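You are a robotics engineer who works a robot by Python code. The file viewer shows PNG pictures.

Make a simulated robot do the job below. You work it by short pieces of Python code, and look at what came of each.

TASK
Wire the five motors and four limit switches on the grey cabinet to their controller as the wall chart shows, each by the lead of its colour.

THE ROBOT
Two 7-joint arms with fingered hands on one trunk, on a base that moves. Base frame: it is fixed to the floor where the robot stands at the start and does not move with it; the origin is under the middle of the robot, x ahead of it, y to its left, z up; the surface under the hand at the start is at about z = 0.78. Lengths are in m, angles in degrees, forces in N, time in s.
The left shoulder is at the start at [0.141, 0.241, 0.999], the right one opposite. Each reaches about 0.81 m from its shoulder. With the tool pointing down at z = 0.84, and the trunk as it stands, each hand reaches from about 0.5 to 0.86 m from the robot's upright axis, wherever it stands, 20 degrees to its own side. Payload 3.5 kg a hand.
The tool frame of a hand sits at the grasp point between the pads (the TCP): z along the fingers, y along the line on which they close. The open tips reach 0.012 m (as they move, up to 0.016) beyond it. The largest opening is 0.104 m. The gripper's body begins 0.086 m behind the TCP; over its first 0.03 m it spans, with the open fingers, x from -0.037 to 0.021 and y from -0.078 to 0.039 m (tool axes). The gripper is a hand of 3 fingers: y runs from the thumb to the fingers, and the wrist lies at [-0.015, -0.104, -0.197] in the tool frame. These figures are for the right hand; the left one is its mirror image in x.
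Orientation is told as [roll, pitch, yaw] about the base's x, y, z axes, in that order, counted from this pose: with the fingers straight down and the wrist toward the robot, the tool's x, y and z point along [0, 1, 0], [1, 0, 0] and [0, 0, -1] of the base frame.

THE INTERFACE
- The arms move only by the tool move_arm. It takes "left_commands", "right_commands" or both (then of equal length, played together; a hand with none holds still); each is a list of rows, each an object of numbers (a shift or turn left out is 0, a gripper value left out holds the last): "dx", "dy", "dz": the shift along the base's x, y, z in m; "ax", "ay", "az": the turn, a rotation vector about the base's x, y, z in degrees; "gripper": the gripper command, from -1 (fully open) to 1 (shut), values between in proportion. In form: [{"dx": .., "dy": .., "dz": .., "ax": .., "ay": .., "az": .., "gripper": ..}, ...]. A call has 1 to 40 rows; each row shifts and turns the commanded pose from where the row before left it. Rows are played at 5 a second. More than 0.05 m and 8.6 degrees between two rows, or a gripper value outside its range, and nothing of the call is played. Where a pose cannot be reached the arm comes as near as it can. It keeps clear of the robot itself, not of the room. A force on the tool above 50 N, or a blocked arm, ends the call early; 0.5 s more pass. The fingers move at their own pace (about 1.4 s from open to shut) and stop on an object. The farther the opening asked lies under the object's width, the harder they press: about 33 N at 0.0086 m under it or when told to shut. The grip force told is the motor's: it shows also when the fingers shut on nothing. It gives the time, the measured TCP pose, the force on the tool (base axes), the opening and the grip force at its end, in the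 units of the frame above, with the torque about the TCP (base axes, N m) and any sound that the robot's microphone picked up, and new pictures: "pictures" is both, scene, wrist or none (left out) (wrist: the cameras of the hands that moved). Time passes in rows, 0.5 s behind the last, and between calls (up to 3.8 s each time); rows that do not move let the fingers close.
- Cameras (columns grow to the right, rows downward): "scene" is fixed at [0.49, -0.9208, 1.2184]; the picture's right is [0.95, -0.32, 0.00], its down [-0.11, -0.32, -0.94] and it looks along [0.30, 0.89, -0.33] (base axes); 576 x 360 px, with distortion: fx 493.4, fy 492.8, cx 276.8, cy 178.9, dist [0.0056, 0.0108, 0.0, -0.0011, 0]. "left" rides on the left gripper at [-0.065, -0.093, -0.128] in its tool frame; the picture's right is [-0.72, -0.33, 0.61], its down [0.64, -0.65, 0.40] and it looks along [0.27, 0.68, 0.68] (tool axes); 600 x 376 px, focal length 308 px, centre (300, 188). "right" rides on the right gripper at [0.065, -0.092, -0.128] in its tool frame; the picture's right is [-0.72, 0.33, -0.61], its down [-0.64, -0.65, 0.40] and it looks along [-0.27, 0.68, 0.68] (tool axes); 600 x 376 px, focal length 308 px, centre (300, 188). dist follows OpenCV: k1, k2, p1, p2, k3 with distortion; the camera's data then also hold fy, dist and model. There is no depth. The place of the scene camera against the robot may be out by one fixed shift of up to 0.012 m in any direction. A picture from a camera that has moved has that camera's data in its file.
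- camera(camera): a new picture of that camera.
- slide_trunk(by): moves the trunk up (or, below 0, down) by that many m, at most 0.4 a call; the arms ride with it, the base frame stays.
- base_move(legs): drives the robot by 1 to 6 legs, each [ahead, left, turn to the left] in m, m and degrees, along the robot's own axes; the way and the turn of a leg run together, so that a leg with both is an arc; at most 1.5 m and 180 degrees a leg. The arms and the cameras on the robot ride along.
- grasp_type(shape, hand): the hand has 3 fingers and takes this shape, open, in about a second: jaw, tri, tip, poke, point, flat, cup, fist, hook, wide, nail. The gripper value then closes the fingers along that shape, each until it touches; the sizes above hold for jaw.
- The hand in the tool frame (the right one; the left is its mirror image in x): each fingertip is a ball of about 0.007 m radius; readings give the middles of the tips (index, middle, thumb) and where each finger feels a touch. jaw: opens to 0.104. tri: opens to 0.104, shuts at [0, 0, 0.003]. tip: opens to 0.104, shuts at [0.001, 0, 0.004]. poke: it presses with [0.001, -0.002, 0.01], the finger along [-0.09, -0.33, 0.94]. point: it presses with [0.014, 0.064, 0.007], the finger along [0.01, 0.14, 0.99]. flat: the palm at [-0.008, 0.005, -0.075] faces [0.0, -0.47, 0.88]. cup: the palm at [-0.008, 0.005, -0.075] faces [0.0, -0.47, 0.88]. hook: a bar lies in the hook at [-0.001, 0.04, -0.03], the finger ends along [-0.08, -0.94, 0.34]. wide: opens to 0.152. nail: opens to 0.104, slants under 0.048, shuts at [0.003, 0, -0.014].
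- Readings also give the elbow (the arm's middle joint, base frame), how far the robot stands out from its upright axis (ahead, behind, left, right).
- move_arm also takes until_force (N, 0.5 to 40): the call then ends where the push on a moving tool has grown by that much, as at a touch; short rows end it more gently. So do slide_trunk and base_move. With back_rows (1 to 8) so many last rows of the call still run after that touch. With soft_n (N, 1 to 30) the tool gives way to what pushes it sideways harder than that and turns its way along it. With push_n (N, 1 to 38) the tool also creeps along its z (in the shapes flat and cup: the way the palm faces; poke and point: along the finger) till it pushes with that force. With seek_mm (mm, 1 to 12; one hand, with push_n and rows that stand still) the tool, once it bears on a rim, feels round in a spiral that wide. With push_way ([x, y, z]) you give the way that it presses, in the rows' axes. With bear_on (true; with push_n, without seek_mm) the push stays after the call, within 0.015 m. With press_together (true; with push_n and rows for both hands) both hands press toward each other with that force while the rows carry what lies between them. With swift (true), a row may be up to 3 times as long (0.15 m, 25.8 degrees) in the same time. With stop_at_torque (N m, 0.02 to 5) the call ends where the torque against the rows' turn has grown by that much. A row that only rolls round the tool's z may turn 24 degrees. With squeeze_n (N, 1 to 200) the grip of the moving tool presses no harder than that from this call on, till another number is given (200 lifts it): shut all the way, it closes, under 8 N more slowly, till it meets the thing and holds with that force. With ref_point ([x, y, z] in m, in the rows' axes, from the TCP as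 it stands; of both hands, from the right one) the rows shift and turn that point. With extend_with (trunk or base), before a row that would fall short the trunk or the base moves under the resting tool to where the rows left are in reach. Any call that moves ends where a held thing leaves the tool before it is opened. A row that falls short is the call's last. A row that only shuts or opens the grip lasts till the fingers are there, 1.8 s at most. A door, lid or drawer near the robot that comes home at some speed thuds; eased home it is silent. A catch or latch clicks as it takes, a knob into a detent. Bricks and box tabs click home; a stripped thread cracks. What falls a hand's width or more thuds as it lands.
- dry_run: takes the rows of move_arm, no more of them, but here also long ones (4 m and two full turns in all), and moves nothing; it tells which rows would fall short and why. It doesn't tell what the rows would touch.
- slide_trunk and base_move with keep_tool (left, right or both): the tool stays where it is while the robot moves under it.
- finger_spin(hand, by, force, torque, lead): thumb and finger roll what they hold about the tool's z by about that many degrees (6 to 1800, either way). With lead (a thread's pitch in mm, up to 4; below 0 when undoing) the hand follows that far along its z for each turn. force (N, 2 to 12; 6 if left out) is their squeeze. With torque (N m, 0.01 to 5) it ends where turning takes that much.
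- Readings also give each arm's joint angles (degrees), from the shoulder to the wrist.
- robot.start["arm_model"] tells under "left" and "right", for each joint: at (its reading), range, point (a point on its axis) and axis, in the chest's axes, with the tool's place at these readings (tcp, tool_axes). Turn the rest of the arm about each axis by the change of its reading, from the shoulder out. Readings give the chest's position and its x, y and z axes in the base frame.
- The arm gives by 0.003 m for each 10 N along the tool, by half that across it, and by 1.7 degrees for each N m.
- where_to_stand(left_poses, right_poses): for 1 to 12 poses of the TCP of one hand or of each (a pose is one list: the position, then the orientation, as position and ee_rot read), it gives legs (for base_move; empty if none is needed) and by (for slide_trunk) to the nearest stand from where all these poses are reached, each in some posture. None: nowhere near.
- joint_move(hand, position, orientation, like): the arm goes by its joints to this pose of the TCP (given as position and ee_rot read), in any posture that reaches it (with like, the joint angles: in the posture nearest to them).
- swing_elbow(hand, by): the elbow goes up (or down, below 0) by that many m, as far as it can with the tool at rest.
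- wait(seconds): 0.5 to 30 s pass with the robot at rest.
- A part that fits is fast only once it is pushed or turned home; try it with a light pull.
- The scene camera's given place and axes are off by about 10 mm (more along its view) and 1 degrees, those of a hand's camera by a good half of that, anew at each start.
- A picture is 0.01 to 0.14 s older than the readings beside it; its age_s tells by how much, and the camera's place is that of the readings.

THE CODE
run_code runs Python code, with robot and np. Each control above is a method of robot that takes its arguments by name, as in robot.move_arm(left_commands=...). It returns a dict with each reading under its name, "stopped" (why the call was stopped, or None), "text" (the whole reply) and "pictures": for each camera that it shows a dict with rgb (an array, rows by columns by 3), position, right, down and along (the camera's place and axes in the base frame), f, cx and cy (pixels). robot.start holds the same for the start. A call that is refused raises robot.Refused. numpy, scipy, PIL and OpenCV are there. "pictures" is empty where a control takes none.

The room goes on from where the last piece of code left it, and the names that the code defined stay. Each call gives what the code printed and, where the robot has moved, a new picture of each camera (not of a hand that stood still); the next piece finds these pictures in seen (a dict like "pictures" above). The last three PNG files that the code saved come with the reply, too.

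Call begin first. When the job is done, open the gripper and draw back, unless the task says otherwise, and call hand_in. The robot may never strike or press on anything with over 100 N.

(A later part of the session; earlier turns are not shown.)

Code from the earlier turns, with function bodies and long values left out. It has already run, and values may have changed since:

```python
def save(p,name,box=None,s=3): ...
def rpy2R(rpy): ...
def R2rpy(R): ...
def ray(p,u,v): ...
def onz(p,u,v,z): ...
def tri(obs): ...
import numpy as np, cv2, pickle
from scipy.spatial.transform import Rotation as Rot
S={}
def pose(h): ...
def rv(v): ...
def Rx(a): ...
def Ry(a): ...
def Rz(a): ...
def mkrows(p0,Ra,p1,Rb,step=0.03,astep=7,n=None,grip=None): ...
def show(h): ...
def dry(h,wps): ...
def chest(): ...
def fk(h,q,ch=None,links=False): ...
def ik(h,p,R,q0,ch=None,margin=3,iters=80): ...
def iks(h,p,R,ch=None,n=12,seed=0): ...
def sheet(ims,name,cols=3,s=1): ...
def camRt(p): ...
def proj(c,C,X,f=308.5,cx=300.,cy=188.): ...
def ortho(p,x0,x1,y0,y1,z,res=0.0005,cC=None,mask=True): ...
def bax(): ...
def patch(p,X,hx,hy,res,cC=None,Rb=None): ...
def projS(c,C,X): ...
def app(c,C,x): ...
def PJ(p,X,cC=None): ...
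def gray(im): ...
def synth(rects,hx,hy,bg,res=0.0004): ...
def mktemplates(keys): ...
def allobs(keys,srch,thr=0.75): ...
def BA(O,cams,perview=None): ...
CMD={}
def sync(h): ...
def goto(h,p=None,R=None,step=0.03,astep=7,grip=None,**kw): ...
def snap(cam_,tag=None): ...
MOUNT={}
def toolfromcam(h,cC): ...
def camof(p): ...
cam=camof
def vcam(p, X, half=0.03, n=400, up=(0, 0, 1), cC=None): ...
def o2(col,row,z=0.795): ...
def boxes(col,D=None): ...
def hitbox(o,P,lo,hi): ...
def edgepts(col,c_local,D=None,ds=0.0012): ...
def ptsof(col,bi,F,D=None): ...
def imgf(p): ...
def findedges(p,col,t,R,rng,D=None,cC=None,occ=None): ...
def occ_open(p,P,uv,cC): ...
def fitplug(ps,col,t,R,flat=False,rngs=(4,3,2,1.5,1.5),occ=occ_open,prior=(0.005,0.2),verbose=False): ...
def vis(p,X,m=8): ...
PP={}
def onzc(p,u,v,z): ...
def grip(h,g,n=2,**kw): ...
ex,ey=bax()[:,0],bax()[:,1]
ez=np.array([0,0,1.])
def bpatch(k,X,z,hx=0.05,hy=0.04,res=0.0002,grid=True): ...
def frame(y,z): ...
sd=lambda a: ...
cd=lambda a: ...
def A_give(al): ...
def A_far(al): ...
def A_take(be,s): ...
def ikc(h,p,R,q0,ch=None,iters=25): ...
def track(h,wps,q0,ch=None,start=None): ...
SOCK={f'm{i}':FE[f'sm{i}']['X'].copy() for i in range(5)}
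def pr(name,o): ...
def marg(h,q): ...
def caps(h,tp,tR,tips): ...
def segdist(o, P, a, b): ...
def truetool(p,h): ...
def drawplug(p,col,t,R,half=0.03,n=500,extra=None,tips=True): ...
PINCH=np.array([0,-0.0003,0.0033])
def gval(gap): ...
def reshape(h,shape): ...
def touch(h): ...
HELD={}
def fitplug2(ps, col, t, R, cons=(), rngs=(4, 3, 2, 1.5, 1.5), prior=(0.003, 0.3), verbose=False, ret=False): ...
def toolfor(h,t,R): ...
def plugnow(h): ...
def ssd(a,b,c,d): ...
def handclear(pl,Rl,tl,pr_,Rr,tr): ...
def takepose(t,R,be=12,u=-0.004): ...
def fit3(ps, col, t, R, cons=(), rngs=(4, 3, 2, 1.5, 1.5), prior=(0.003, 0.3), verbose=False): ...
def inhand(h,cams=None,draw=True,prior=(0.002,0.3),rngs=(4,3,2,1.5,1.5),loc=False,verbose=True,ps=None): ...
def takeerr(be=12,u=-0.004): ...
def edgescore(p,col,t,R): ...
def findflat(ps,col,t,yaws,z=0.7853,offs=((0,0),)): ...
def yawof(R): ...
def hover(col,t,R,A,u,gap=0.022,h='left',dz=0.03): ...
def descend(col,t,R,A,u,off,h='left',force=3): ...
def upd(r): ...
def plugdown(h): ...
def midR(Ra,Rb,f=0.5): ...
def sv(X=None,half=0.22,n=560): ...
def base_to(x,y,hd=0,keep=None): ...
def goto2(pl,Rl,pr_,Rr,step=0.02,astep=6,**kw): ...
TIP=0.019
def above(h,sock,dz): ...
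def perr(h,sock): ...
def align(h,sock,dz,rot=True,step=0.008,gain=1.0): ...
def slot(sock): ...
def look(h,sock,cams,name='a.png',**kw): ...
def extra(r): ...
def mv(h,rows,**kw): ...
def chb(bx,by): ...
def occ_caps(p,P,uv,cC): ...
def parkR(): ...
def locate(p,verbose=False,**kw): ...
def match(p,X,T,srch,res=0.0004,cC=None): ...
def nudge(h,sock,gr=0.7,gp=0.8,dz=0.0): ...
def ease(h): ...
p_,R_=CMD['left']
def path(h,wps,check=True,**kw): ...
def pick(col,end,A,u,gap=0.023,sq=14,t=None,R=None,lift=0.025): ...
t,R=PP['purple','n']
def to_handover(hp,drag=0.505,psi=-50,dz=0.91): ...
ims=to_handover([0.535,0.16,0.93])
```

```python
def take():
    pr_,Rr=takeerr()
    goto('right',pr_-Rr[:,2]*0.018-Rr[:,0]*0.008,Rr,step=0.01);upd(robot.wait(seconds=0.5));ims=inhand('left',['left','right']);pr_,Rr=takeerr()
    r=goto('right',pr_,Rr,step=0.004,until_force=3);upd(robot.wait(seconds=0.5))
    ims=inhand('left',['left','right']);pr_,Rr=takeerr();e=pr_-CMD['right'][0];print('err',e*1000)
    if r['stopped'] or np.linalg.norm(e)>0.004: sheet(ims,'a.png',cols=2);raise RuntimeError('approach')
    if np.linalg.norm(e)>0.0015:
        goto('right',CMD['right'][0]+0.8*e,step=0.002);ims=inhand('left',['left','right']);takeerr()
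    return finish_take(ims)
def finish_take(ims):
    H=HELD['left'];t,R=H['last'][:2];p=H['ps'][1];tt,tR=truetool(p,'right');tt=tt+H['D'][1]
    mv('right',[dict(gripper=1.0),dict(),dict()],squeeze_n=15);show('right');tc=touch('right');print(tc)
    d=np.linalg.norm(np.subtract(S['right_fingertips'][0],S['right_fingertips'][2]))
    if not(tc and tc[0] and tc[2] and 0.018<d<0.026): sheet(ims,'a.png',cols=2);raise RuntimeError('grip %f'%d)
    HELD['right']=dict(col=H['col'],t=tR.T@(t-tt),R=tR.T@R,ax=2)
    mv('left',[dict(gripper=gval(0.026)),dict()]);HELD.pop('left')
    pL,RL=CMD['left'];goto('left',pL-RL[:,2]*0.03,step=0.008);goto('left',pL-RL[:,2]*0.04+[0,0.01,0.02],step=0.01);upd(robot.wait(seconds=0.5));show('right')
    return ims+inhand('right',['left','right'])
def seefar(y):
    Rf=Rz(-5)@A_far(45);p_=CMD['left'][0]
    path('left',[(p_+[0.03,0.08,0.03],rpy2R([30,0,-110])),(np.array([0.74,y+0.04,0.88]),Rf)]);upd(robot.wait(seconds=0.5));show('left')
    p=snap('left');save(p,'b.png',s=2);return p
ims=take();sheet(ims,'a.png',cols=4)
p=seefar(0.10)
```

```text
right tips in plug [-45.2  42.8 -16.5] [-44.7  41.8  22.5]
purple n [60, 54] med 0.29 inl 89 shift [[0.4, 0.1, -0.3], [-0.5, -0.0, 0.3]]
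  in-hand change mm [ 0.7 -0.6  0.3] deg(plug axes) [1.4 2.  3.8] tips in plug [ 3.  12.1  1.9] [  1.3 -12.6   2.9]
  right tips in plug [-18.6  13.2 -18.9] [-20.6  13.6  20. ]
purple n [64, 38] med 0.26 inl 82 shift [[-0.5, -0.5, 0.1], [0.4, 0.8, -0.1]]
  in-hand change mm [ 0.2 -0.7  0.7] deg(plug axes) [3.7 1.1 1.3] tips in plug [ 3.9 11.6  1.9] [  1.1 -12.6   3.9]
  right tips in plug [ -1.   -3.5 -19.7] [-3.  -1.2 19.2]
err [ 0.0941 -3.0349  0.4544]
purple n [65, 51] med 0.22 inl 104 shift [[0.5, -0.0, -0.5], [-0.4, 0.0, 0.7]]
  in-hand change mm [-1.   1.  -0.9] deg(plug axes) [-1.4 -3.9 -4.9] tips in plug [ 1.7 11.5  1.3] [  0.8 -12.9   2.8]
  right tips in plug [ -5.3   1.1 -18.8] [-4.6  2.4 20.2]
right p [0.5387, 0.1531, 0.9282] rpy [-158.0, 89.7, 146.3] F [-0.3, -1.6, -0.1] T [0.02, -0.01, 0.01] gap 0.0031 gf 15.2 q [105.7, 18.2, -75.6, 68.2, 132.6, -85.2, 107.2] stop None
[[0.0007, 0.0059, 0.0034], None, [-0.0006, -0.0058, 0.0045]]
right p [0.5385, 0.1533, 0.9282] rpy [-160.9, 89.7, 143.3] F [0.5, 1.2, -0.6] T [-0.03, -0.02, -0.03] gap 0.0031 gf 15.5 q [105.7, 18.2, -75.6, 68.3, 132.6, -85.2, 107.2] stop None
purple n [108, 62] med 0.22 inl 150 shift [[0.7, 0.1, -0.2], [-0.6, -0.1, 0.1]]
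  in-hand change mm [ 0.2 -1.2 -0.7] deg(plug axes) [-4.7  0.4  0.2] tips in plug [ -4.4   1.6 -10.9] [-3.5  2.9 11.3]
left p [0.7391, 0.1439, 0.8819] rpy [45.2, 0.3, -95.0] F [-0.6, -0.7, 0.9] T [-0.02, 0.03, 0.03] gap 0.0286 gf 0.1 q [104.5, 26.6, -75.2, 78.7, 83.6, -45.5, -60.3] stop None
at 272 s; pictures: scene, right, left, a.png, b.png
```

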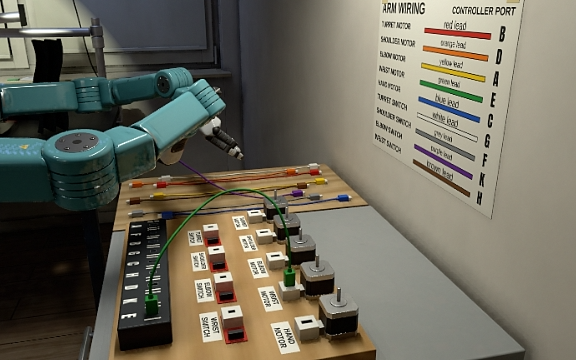

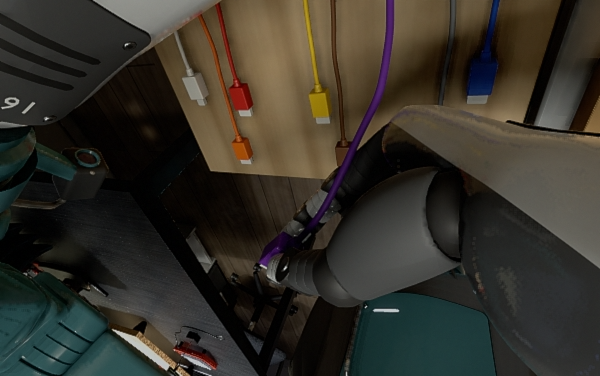

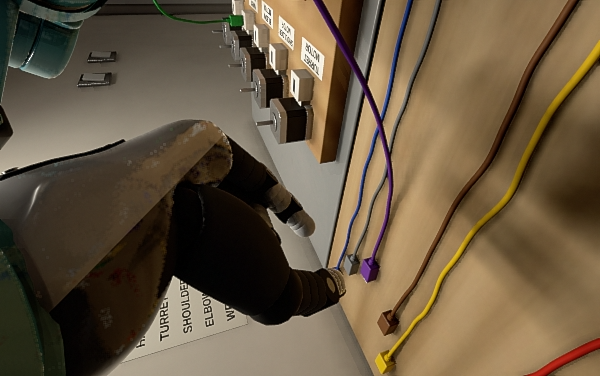

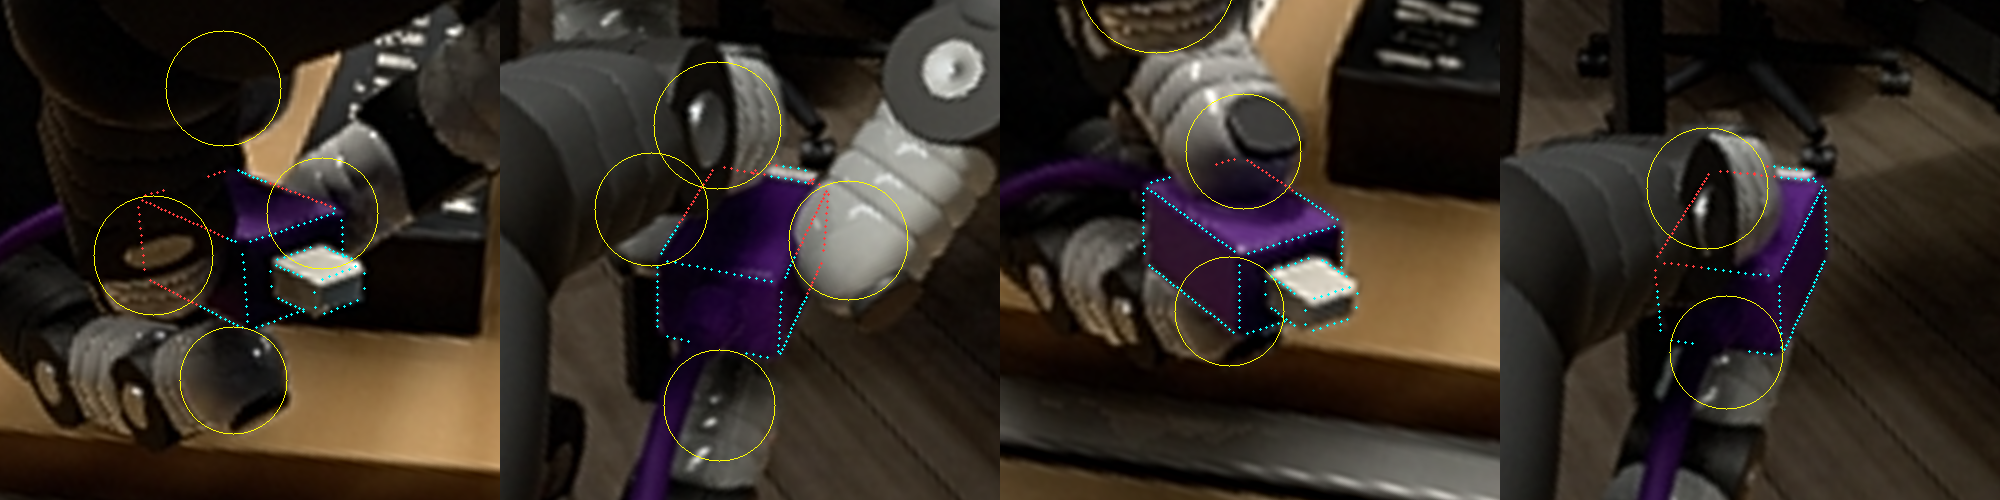

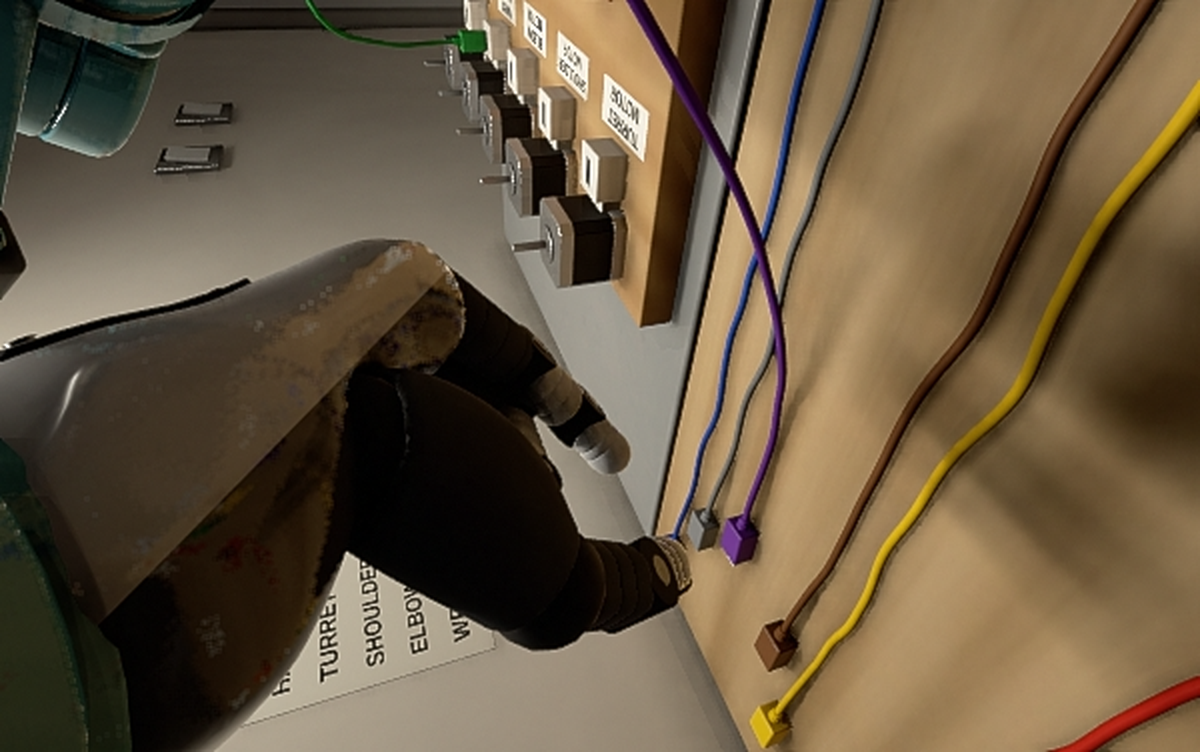

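```python
def armcaps(h,q,ch=None):
    p,R,pts,_=fk(h,q,ch,True);L=caps(h,p,R,S[h+'_fingertips'])+[(pts[3],pts[4],.06),(pts[4],pts[5],.05),(pts[5],pts[6],.05)]
    c=p+R@MOUNT[h][0];L.append((c,c+1e-4,.028));return L
def armclear(qL,qR,ch=None):
    A=armcaps('left',qL,ch);B=armcaps('right',qR,ch)
    return min((round(1000*(ssd(a,b,c,d)-r-s)),i,j) for i,(a,b,r) in enumerate(A) for j,(c,d,s) in enumerate(B))
t,R=findflat([p],'purple',onzc(p,370,269,0.7865),(-20,-5,10,25))
sheet([drawplug(p,'purple',t,R,0.04)],'a.png',cols=1)
print('now',armclear(S['left_joint angles'],S['right_joint angles']))
for bx,by in((0,0.1),(0.04,0.1),(0.04,0.05)):
    o=track('left',[(t,R@A_far(50))],S['left_joint angles'],chb(bx,by))[-1];oR=track('right',[CMD['right']],S['right_joint angles'],chb(bx,by))[-1];pr(str((bx,by)),o);print(armclear(o[0],oR[0],chb(bx,by)))
print(dry('left',[(t+[0,0,0.003],R@A_far(50))]))
```

```text
scores [np.float64(19.8), np.float64(19.8), np.float64(19.8), np.float64(19.8)] [0.8675 0.085  0.7853] -0.9
now (34, 9, 14)
   (0, 0.1) [  98.  -13.  -59.    5.  101.  -36. -118.] 0.0504 0.0504
(18, 12, 0)
   (0.04, 0.1) [ 96.  -0. -69.  33.  88. -33. -90.] 0.0001 0.0001
(68, 11, 0)
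   (0.04, 0.05) [ 95.   9. -69.  43.  88. -35. -89.] 0.0 0.0
(67, 11, 0)
left hand would fall short: row 1 (row 1: the arm is stretched; short by 0.036 m and 1.0 degrees; the last pose is in reach with the trunk moved by -0.1 m; with extend_with the robot looks for a place from which the rows are in reach)
left fingertips at the last pose, as now bent (base frame): [[0.871, 0.061, 0.783], [0.837, 0.087, 0.823], [0.871, 0.103, 0.783]]
at 272 s; pictures: scene, a.png
```

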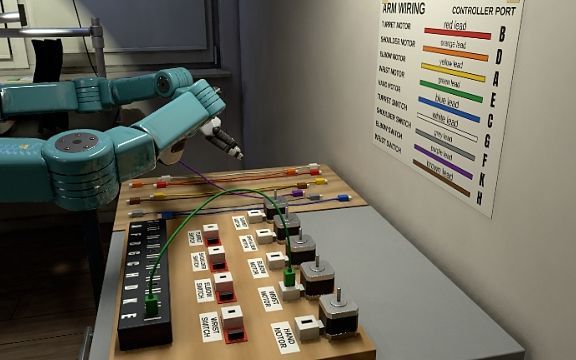

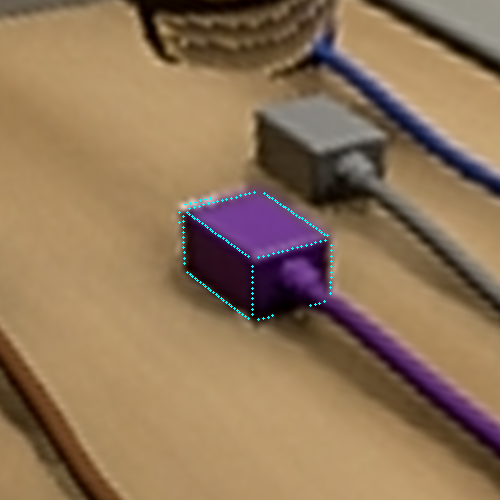

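```python
base_to(0.065,0.05,keep='both');show('left');show('right');print(S['right_elbow'],armclear(S['left_joint angles'],S['right_joint angles']))
p=snap('left');t,R=findflat([p],'purple',t,(yawof(R),))
path('left',[(t+[-0.03,0,0.06],R@A_far(50))])
ims=pick('purple','f',A_far(50),-0.002,gap=0.021,sq=20,t=t,R=R);sheet(ims,'a.png')
```

```text
base [0.0686, 0.0489, -0.3] None
left p [0.7412, 0.1438, 0.8831] rpy [45.2, 0.3, -95.0] F [0.6, 0.1, -0.2] T [-0.02, -0.01, -0.01] gap 0.0286 gf 0.1 q [103.9, 42.4, -75.9, 100.5, 80.6, -45.4, -51.2] stop None
right p [0.5406, 0.1546, 0.9288] rpy [-160.1, 89.7, 144.1] F [-0.2, -0.1, -0.6] T [-0.02, 0.03, 0.0] gap 0.0027 gf 14.9 q [105.6, 18.2, -77.7, 84.9, 130.9, -72.5, 118.4] stop None
[0.5023, -0.2574, 0.9839] (34, 9, 14)
scores [np.float64(19.9)] [0.8676 0.0833 0.7853] -0.9
purple n [96] med 0.53
flat-prev [-0.4  1.6  0. ] yaw -1.6 free-flat [-0.8  0.4  0.3] true-cmd [-1.5  1.3 -4. ]
left p [0.8633, 0.0848, 0.79] rpy [50.1, 0.1, -91.8] F [0.0, 0.4, 0.8] T [0.01, 0.01, 0.01] gap 0.021 gf 0.0 q [96.0, 17.4, -77.2, 59.7, 82.9, -31.8, -73.4] stop None
[[-0.0036, 0.0199, 0.0131], None, [-0.0032, -0.0217, 0.0115]]
tips z [np.float64(0.7874), np.float64(0.7894)]
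left p [0.8632, 0.0846, 0.7902] rpy [50.1, 0.0, -91.8] F [-0.6, -0.8, 1.9] T [-0.06, 0.02, 0.01] gap 0.0124 gf 9.2 q [96.0, 17.4, -77.2, 59.7, 82.9, -31.8, -73.4] stop None
left p [0.8632, 0.0851, 0.8154] rpy [50.1, 0.1, -91.8] F [-0.7, 0.6, -0.5] T [0.02, 0.01, -0.01] gap 0.011 gf 9.0 q [98.2, 18.2, -76.6, 61.8, 82.0, -34.2, -70.8] stop None
[[-0.0011, 0.0072, 0.0042], None, [0.0001, -0.007, 0.003]]
purple n [49] med 0.26 inl 40 shift [[0.0, -0.0, -0.0]]
  in-hand change mm [-2.3 -0.7 -5.4] deg(plug axes) [ 1.3  0.  -0.7] tips in plug [  4.3 -12.8   0.6] [ 3.9 12.8  1. ]
at 284 s; pictures: scene, left, a.png
```

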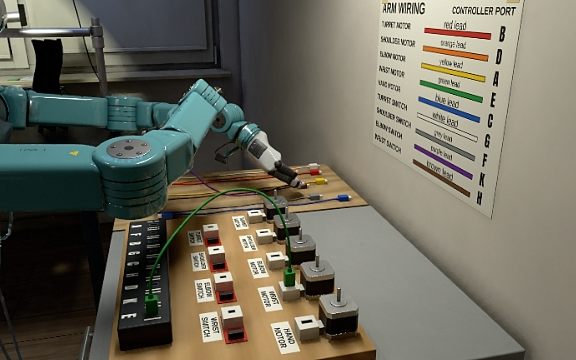

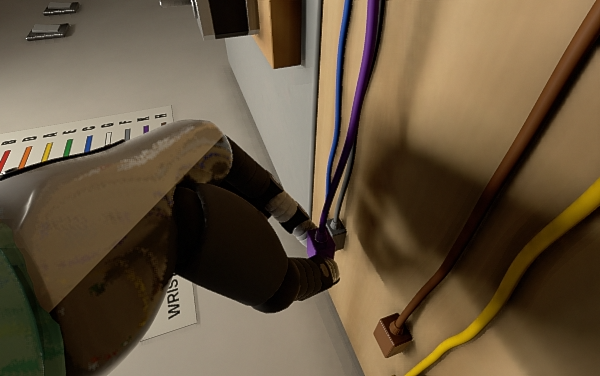

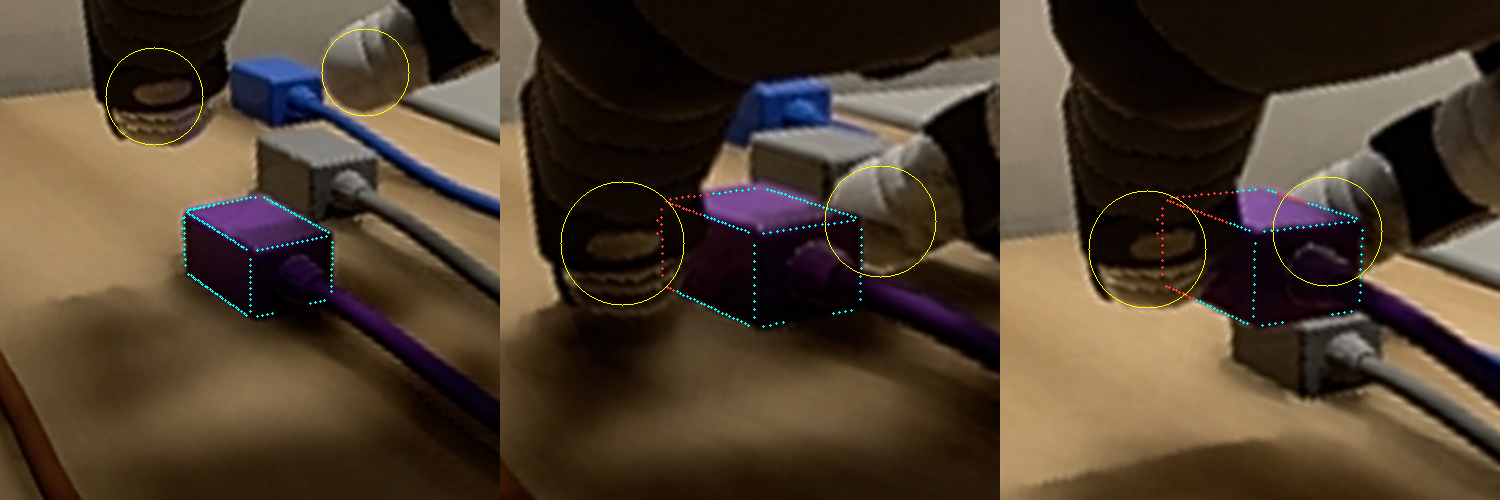

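```python
def carry():
    RRi=plugdown('right')@HELD['right']['R'].T;RLi=plugdown('left')@HELD['left']['R'].T
    b=S['robot x, y, heading'];pr0=CMD['right'][0];pl0=CMD['left'][0]
    yR=min(pr0[1]-0.12,b[1]-0.03)
    wr=[(np.array([b[0]+0.53,(pr0[1]+yR)/2-0.02,0.97]),midR(CMD['right'][1],RRi)),(np.array([b[0]+0.56,yR,0.96]),RRi)]
    path('left',[(pl0+[-0.03,0.01,0.05],CMD['left'][1]),(np.array([0.80,max(pl0[1],pr0[1])+0.02,0.91]),CMD['left'][1])],step=0.015)
    ims=[sv()]
    path('right',wr[:1],step=0.02,astep=6);print(armclear(S['left_joint angles'],S['right_joint angles']))
    path('left',[(np.array([b[0]+0.67,yR+0.23,0.95]),midR(CMD['left'][1],RLi))],step=0.02,astep=6);print(armclear(S['left_joint angles'],S['right_joint angles']))
    ims.append(sv())
    path('right',wr[1:],step=0.02,astep=6);print(armclear(S['left_joint angles'],S['right_joint angles']))
    path('left',[(np.array([b[0]+0.56,yR+0.18,0.95]),Rz(-25)@RLi)],step=0.02,astep=6);print(armclear(S['left_joint angles'],S['right_joint angles']))
    upd(robot.wait(seconds=0.5));show('left');show('right');ims.append(sv())
    return ims
ims=carry();sheet(ims,'b.png')
print(S['right_elbow']);r=upd(robot.swing_elbow(hand='right',by=0.12));print(S['right_elbow'],r['stopped']);show('right')
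ims=inhand('right',['left','right'],loc=True)+inhand('left',['left','right'],loc=True);sheet(ims,'a.png',cols=4)
```

```text
(64, 9, 9)
(148, 2, 2)
(177, 2, 8)
(128, 1, 8)
left p [0.6282, 0.1983, 0.9513] rpy [-40.0, 0.8, -28.2] F [-0.2, 0.1, -0.2] T [-0.01, 0.01, -0.04] gap 0.0117 gf 8.9 q [106.8, 57.1, -67.9, 101.1, 114.1, -62.3, 28.4] stop None
right p [0.6304, 0.0181, 0.959] rpy [8.0, -1.7, 83.5] F [-0.3, -0.5, 0.3] T [0.02, 0.03, 0.01] gap 0.0027 gf 14.8 q [109.7, 21.8, -59.2, 78.3, 106.7, -87.8, -20.5] stop None
[0.4932, -0.2818, 1.0152]
[0.4588, -0.291, 1.1307] None
right p [0.6291, 0.018, 0.9605] rpy [8.0, -1.7, 83.5] F [-0.2, -0.8, 1.2] T [0.0, -0.05, 0.01] gap 0.0027 gf 15.0 q [138.7, 24.8, -107.5, 78.1, 145.9, -64.1, -38.1] stop None
locate left 25 med err 0.066 [-0.7 -0.7 -0.4] [-0.01 -0.02  0.02]
few 0
purple n [75, 62] med 0.27 inl 111 shift [[-0.0, -0.0, 0.0], [0.5, -0.0, 0.0]]
  in-hand change mm [-0.2  0.9  1.1] deg(plug axes) [-1.9 -0.4  0.3] tips in plug [-4.6  1.8 -9.6] [-4.5  2.4 12.4]
locate left 24 med err 0.068 [0.5 0.1 0.2] [0.   0.02 0.09]
few 0
purple n [51, 92] med 0.3 inl 114 shift [[-0.0, -0.0, -0.0], [0.2, 0.2, 0.4]]
  in-hand change mm [0.6 1.7 1.4] deg(plug axes) [ 0.4 -1.1  3.5] tips in plug [  3.  -11.7   1.5] [ 2.8 13.1  2.3]
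at 301 s; pictures: scene, right, left, b.png, a.png
```

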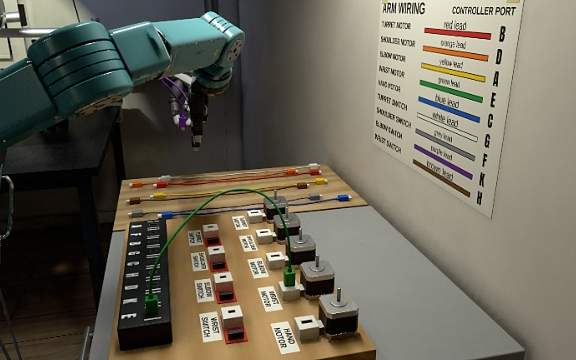

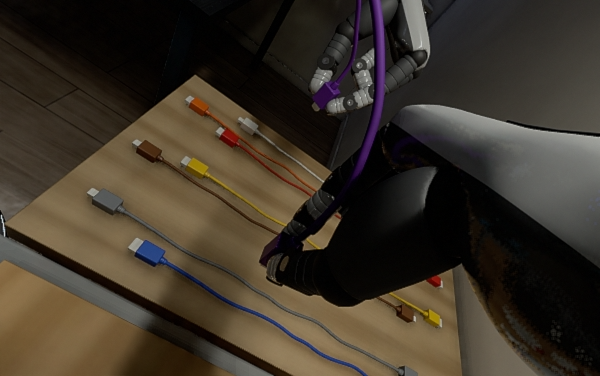

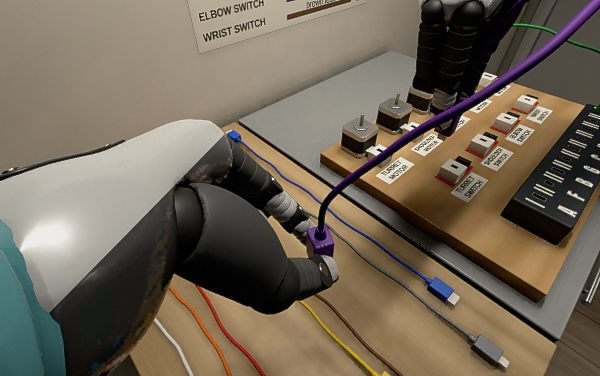

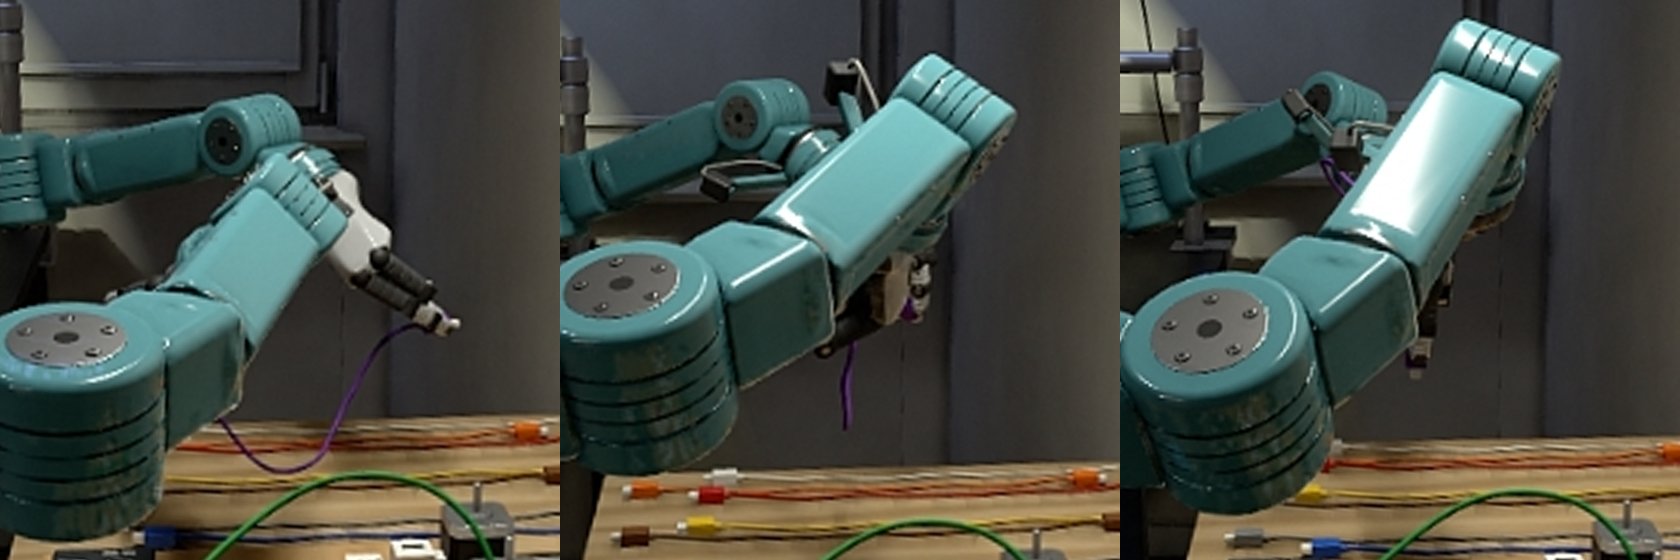

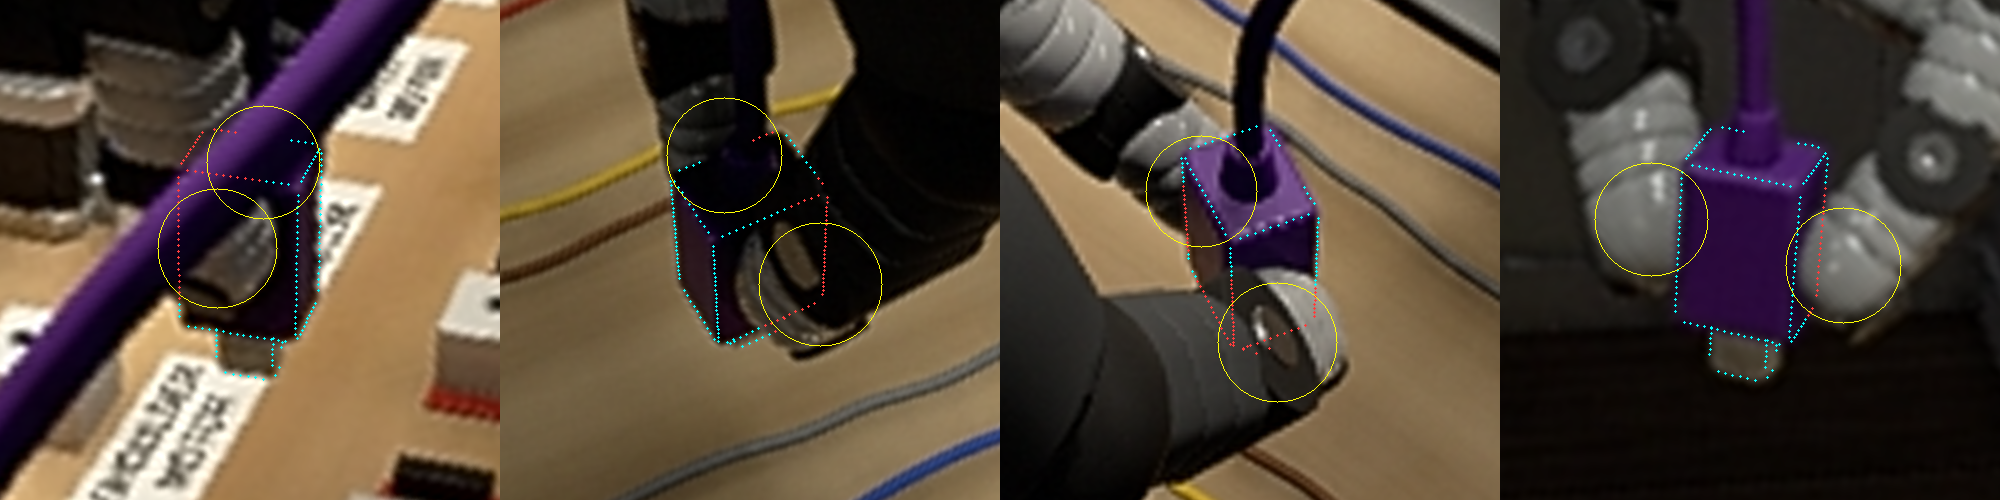

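```python
base_to(0.03,-0.12);show('left');show('right');print(S['right_elbow'])
def leftview(sock,dy=0.17,dx=-0.035,z=0.915,yaw=-30):
    RLi=plugdown('left')@HELD['left']['R'].T
    return np.array([SOCK[sock][0]+dx,SOCK[sock][1]+dy,z]),Rz(yaw)@RLi
pR,RR=above('right','s2',0.035);pL,RL=leftview('s2')
print(dry('left',[(pL,RL)]),dry('right',[(pR,RR)]))
goto2(pL+[0,0.08,0.01],RL,pR+[0,0.08,0.01],RR);ims=[sv(np.array([0.6,-0.25,0.93]),0.2,700)]
goto2(pL,RL,pR,RR,step=0.01,until_force=5);upd(robot.wait(seconds=0.5));show('left');show('right');print(S['right_elbow'])
ims.append(sv(np.array([0.6,-0.25,0.93]),0.2,700));sheet(ims,'b.png',cols=2)
ims=look('right','s2',['left','right','scene']);sheet(ims,'a.png')
```

```text
base [0.0264, -0.1187, 0.1] None
left p [0.5887, 0.0315, 0.9509] rpy [-39.7, 0.9, -27.5] F [0.1, -0.3, -0.8] T [0.02, -0.01, -0.02] gap 0.0117 gf 9.4 q [106.5, 57.3, -67.9, 101.4, 113.4, -62.1, 28.9] stop None
right p [0.5917, -0.1512, 0.9603] rpy [8.1, -1.8, 83.6] F [-0.5, -0.7, -0.5] T [-0.01, -0.04, -0.01] gap 0.0027 gf 15.5 q [138.5, 24.8, -107.4, 78.1, 145.7, -64.1, -38.1] stop None
[0.4228, -0.4595, 1.1313]
every row is in reach
left fingertips at the last pose, as now bent (base frame): [[0.589, -0.124, 0.913], [0.602, -0.075, 0.953], [0.569, -0.11, 0.914]] every row is in reach
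right fingertips at the last pose, as now bent (base frame): [[0.618, -0.274, 0.879], [0.635, -0.291, 0.939], [0.617, -0.295, 0.879]]
left p [0.5805, -0.115, 0.9149] rpy [-41.1, -3.3, -32.8] F [-0.6, -0.6, -0.3] T [-0.02, 0.03, 0.03] gap 0.0117 gf 9.0 q [104.1, 39.7, -74.0, 104.1, 98.5, -48.4, 41.4] stop None
right p [0.6189, -0.2814, 0.8837] rpy [8.5, -2.0, 81.9] F [-0.5, -0.2, -0.1] T [0.0, 0.01, -0.02] gap 0.0027 gf 14.5 q [127.8, 41.4, -105.9, 78.5, 139.1, -69.0, -50.9] stop None
[0.4024, -0.5363, 1.067]
locate left 28 med err 0.068 [ 0.2 -0.4 -0.8] [-0.09  0.02 -0.01]
locate right 22 med err 0.137 [ 0.2 -1.   0.6] [-0.02  0.04 -0.02]
purple n [69, 59, 79] med 0.2 inl 169 shift [[-0.0, -0.0, -0.0], [0.0, 0.0, 0.0], [-0.0, -0.0, -0.1]]
  in-hand change mm [-0.3  0.5  0.7] deg(plug axes) [ 1.5  0.8 -0.3] tips in plug [-5.1  1.3 -9.2] [-5.4  2.6 12.8]
  tongue tip vs s2 (ex,ey,z) mm [ 2.4  2.1 34.9] tilt deg [ 0.5  0.1 -1.3]
at 310 s; pictures: scene, right, left, b.png, a.png
```

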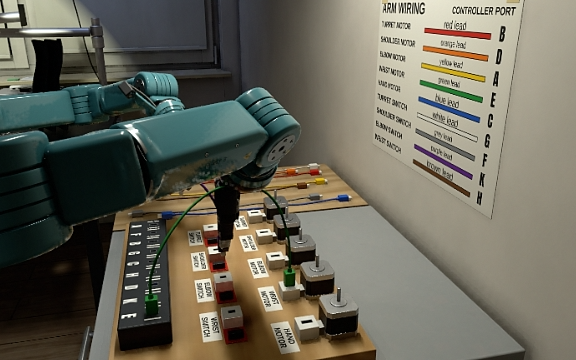

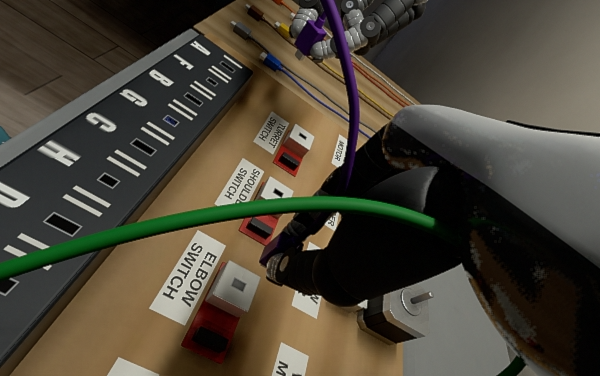

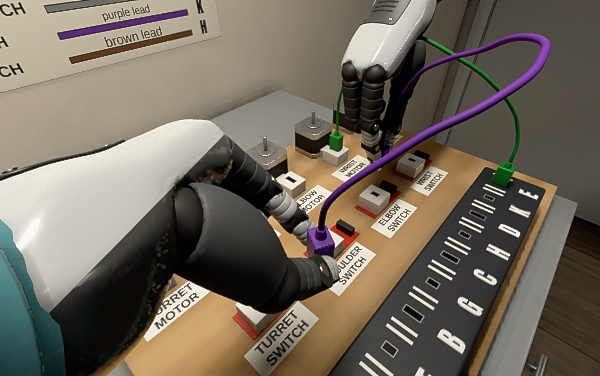

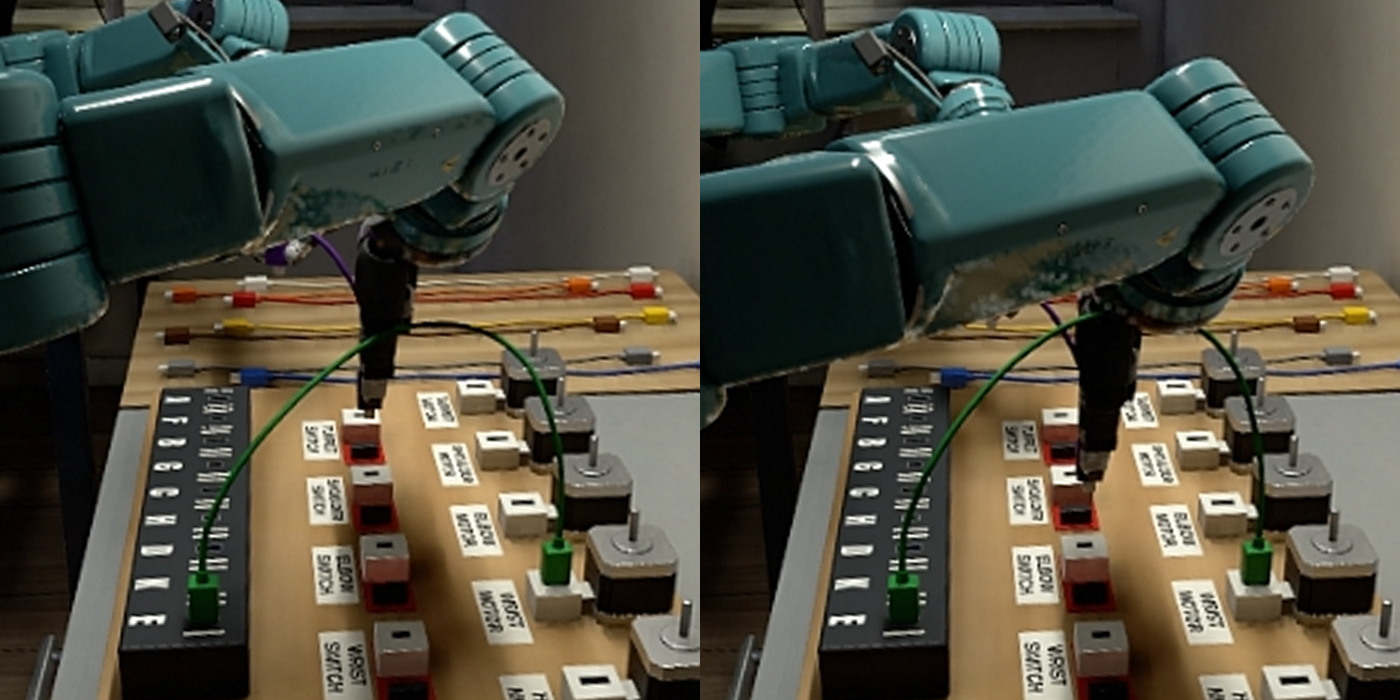

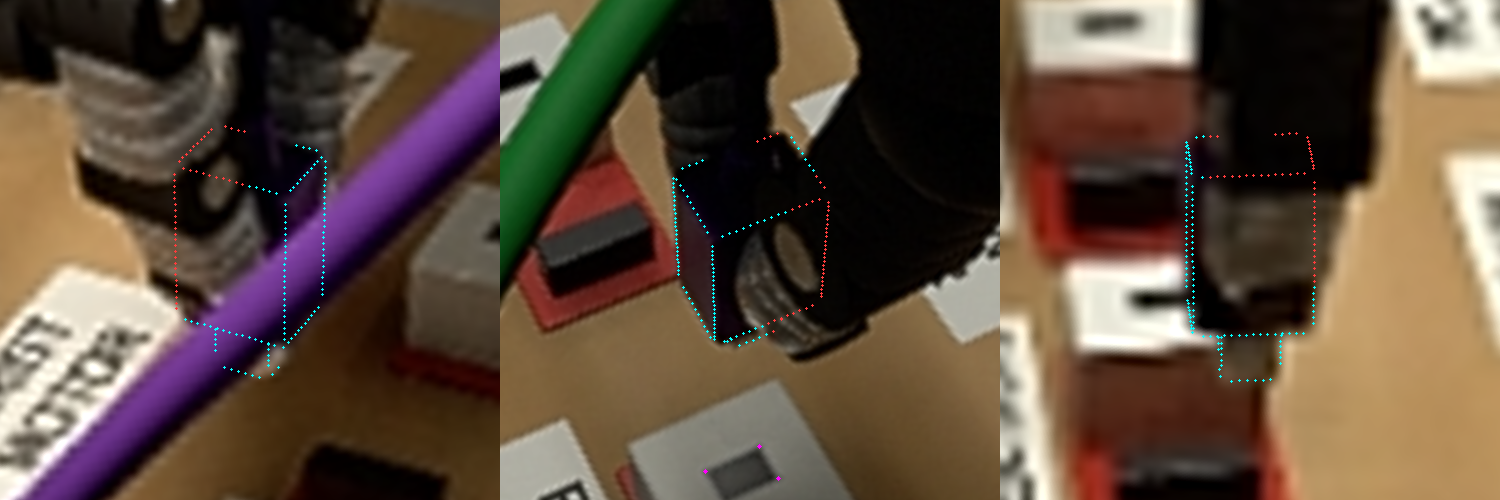

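```python
def qlook(h,sock,cams):
    inhand(h,cams,loc=True,draw=False,verbose=False);H=HELD[h];t,R=H['last'][:2]
    ims=[drawplug(p,H['col'],t-d,R,extra=slot(sock),tips=False,n=440) for p,d in zip(H['ps'],H['D'])]
    print('   loc',[p['cam'] for p in H['ps'] if 'lx' in p],'shift',np.abs(H['D']).max().round(4),end='');e,a=perr(h,sock)
    return ims,e,a
def align(h,sock,dz,gr=1.0,gp=1.0,step=0.008):
    t,R,tt,tR=HELD[h]['last'];dR=Rot.from_rotvec(gr*Rot.from_matrix(plugdown(h)@R.T).as_rotvec()).as_matrix()
    tip=t+R[:,0]*TIP;d=SOCK[sock]+ez*dz-tip;d[:2]*=gp;pd=tip+d+dR@(tt-tip)
    r=goto(h,CMD[h][0]+(pd-tt),dR@CMD[h][1],step=step,astep=3);upd(robot.wait(seconds=0.5))
def lineup(h,sock,cams):
    align(h,sock,0.008);ims,e,a=qlook(h,sock,cams)
    for k in range(5):
        align(h,sock,0.0025,gr=0.6 if np.abs(a).max()>1.8 else 0,gp=0.8);ims,e,a=qlook(h,sock,cams)
        if np.hypot(*e[:2])<0.7 and np.abs(a).max()<3:break
    return ims
def pushin(h,sock,cams):
    snapd=False;out=[]
    r=mv(h,[dict(dz=-0.001)]*10,until_force=6);snapd|='snap' in str(r.get('heard'));show(h)
    ims,e,a=qlook(h,sock,cams);out+=ims
    for k in range(3):
        if snapd:break
        if e[2]>-0.5 or np.abs(a).max()>8: print('NOT IN');return out,False
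        if e[2]>-4 and (np.abs(a).max()>2.5 or np.hypot(*e[:2])>0.9): nudge(h,sock,0.6,0.6)
        F0=max(0,S[h+'_contact_force'][2])
        if F0>12:break
        r=mv(h,[dict(dz=-0.001)]*int(min(14,8+e[2]+7)),until_force=15-F0);snapd|='snap' in str(r.get('heard'));show(h)
        ims,e,a=qlook(h,sock,cams)
    print('SNAP' if snapd else 'no snap');return out+ims,snapd
C3=['left','right','scene']
ims=lineup('right','s2',C3);i2,ok=pushin('right','s2',C3);sheet(ims+i2,'a.png')
```

```text
loc ['left', 'right'] shift 0.0004  tongue tip vs s2 (ex,ey,z) mm [-0.6 -1.4  8.2] tilt deg [ 1.2 -0.6 -0.5]
   loc ['left', 'right'] shift 0.0002  tongue tip vs s2 (ex,ey,z) mm [-0.7 -0.   2.1] tilt deg [-0.5  0.1 -0.2]
   loc ['left', 'right'] shift 0.0002  tongue tip vs s2 (ex,ey,z) mm [-0.8 -0.1  2.2] tilt deg [-0.6  0.2 -0. ]
   loc ['left', 'right'] shift 0.0003  tongue tip vs s2 (ex,ey,z) mm [ 0.6 -0.7  3.2] tilt deg [-0.8  0.2 -0.5]
   loc ['left', 'right'] shift 0.0003  tongue tip vs s2 (ex,ey,z) mm [ 0.  -0.3  2.1] tilt deg [ 0.5 -0.1 -0.1]
right p [0.617, -0.2842, 0.8471] rpy [8.5, -1.5, 82.8] F [-0.4, -1.4, 0.4] T [-0.03, 0.02, 0.03] gap 0.0027 gf 15.3 q [124.6, 41.8, -107.2, 80.1, 137.8, -66.0, -53.3] stop stopped in row 10 (right hand): the force on the tool changed by as much as was asked; the commanded pose now lies on the row's line, as far along as the tool got
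   loc ['left', 'right'] shift 0.0003  tongue tip vs s2 (ex,ey,z) mm [-0.2 -0.3 -2. ] tilt deg [-1.6 -0.1 -0.7]
  extra {'heard': 'snap'}
right p [0.6175, -0.2838, 0.839] rpy [8.4, -1.6, 82.8] F [-0.3, -3.4, 13.2] T [-0.07, 0.02, 0.03] gap 0.003 gf 14.5 q [123.3, 41.8, -106.7, 80.0, 137.2, -65.4, -53.7] stop None
   loc ['left', 'right'] shift 0.0  tongue tip vs s2 (ex,ey,z) mm [ 0.  -0.3 -7.8] tilt deg [-2.   0.1 -0.4]
SNAP
at 321 s; pictures: scene, right, a.png
```

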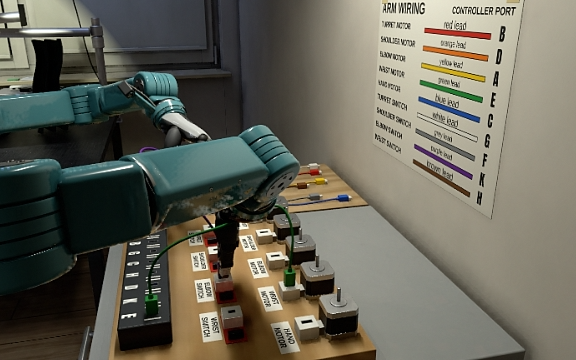

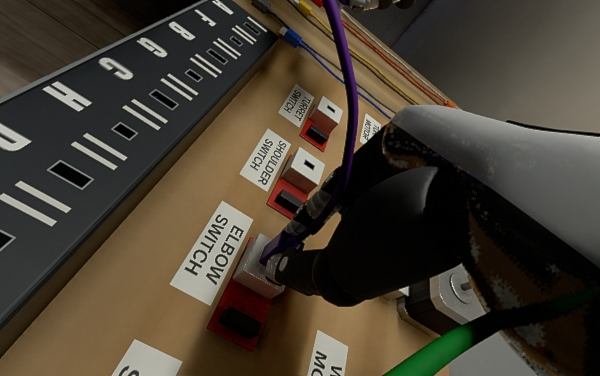

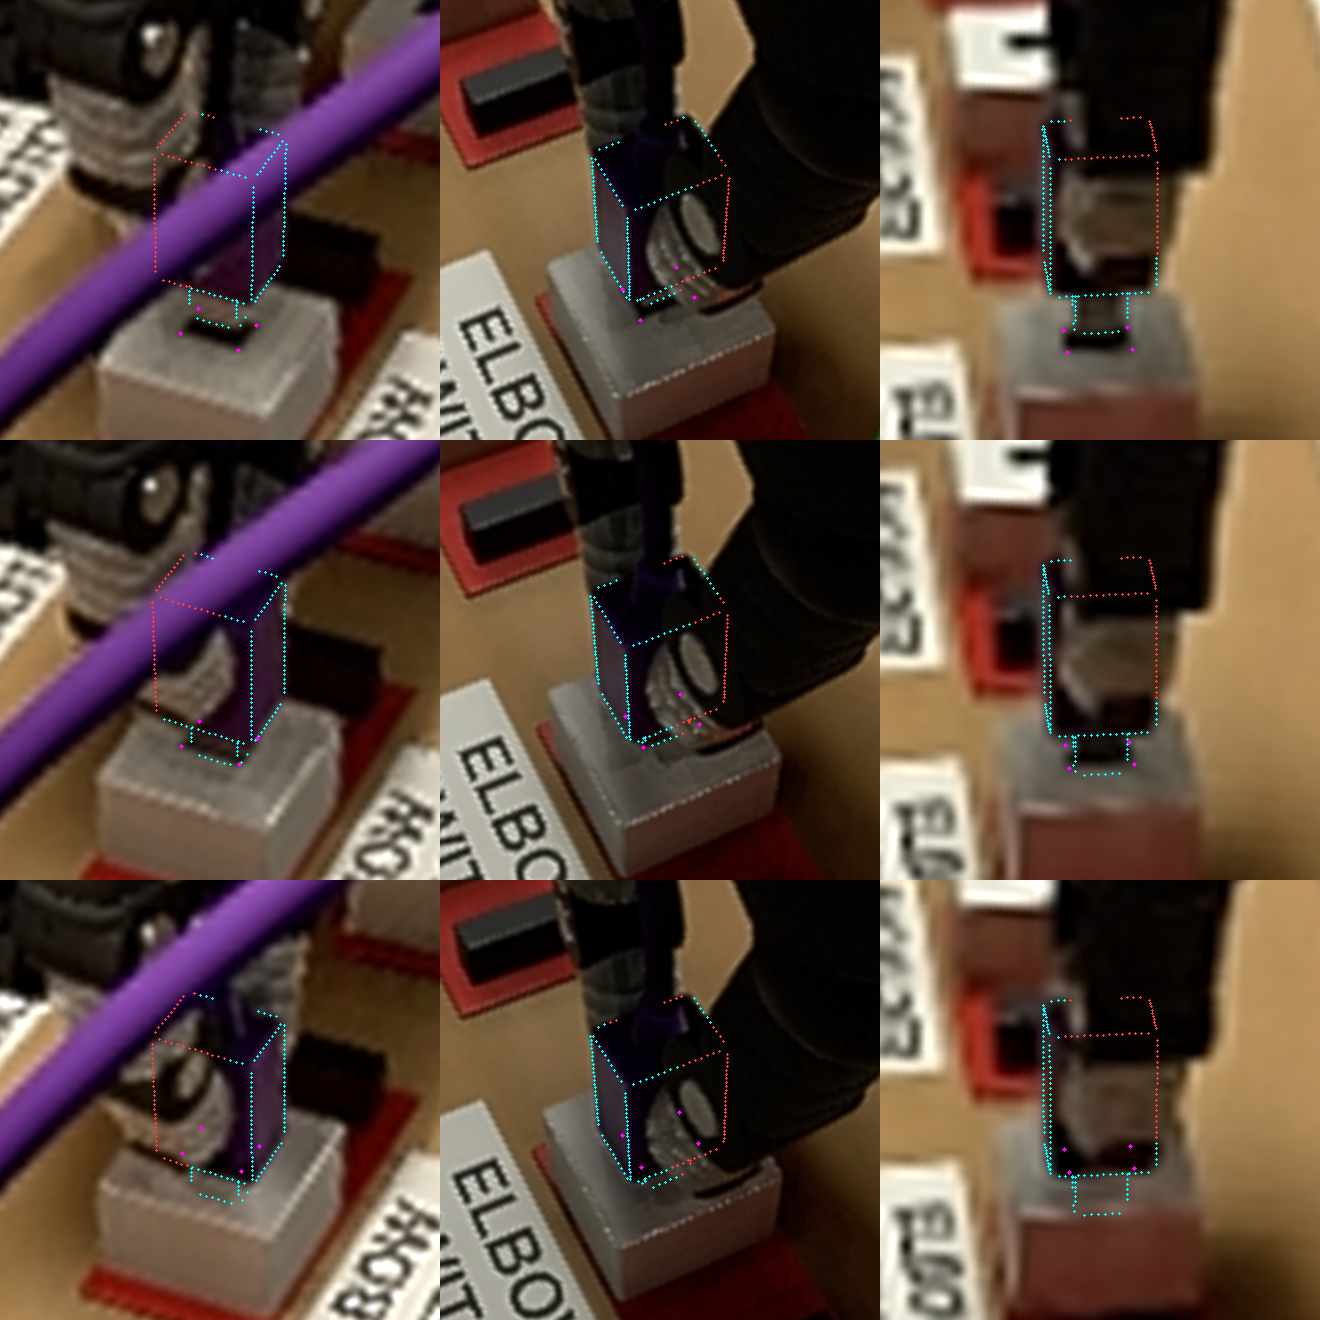

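```python
def releaseR(top=1.02):
    ease('right');mv('right',[dict(gripper=gval(0.020)),dict()]);HELD.pop('right')
    p_=CMD['right'][0].copy()
    path('right',[(p_+[0,0,0.035],CMD['right'][1]),(p_+ex*0.025+[0,0,0.06],CMD['right'][1])],step=0.008,until_force=4.5);show('right')
    ims=inhand('left',['left','right'],loc=True)
    i=[sv(np.array([0.6,-0.25,0.93]),0.2,700)]
    path('right',[(np.r_[(p_+ex*0.025)[:2],top],CMD['right'][1])],step=0.008,until_force=4);show('right')
    i.append(sv(np.array([0.6,-0.25,0.93]),0.2,700));sheet(i,'b.png',cols=2)
    return ims
ims=releaseR();sheet(ims,'a.png',cols=2)
```

```text
right p [0.6171, -0.2837, 0.8399] rpy [8.5, -1.3, 82.8] F [-1.5, -2.2, 0.9] T [-0.01, 0.02, 0.03] gap 0.0029 gf 15.3 q [123.4, 41.8, -106.5, 80.0, 137.1, -65.8, -53.4] stop None
right p [0.642, -0.2872, 0.9025] rpy [8.6, -1.5, 82.9] F [0.2, -0.4, -0.9] T [-0.02, -0.02, 0.0] gap 0.0197 gf 0.0 q [127.2, 36.5, -103.6, 67.8, 139.9, -75.8, -53.9] stop None
locate left 28 med err 0.078 [-0.5 -1.2 -0.6] [-0.09  0.07  0.03]
locate right 19 med err 0.132 [ 0.4 -0.2  0.8] [ 0.02 -0.01  0.06]
purple n [44, 81] med 0.26 inl 97 shift [[0.0, 0.0, -0.0], [-0.0, -0.0, 0.0]]
  in-hand change mm [-0.   1.1  0.8] deg(plug axes) [-2.9  0.3  3.8] tips in plug [  0.8 -11.5   1.4] [ 2.2 13.5  2.5]
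right p [0.6409, -0.2879, 1.0177] rpy [8.5, -1.5, 82.8] F [-0.6, 0.5, 0.5] T [-0.03, -0.02, 0.01] gap 0.0197 gf 0.0 q [135.7, 29.3, -98.8, 52.2, 142.1, -91.1, -50.4] stop None
at 333 s; pictures: scene, right, b.png, a.png
```

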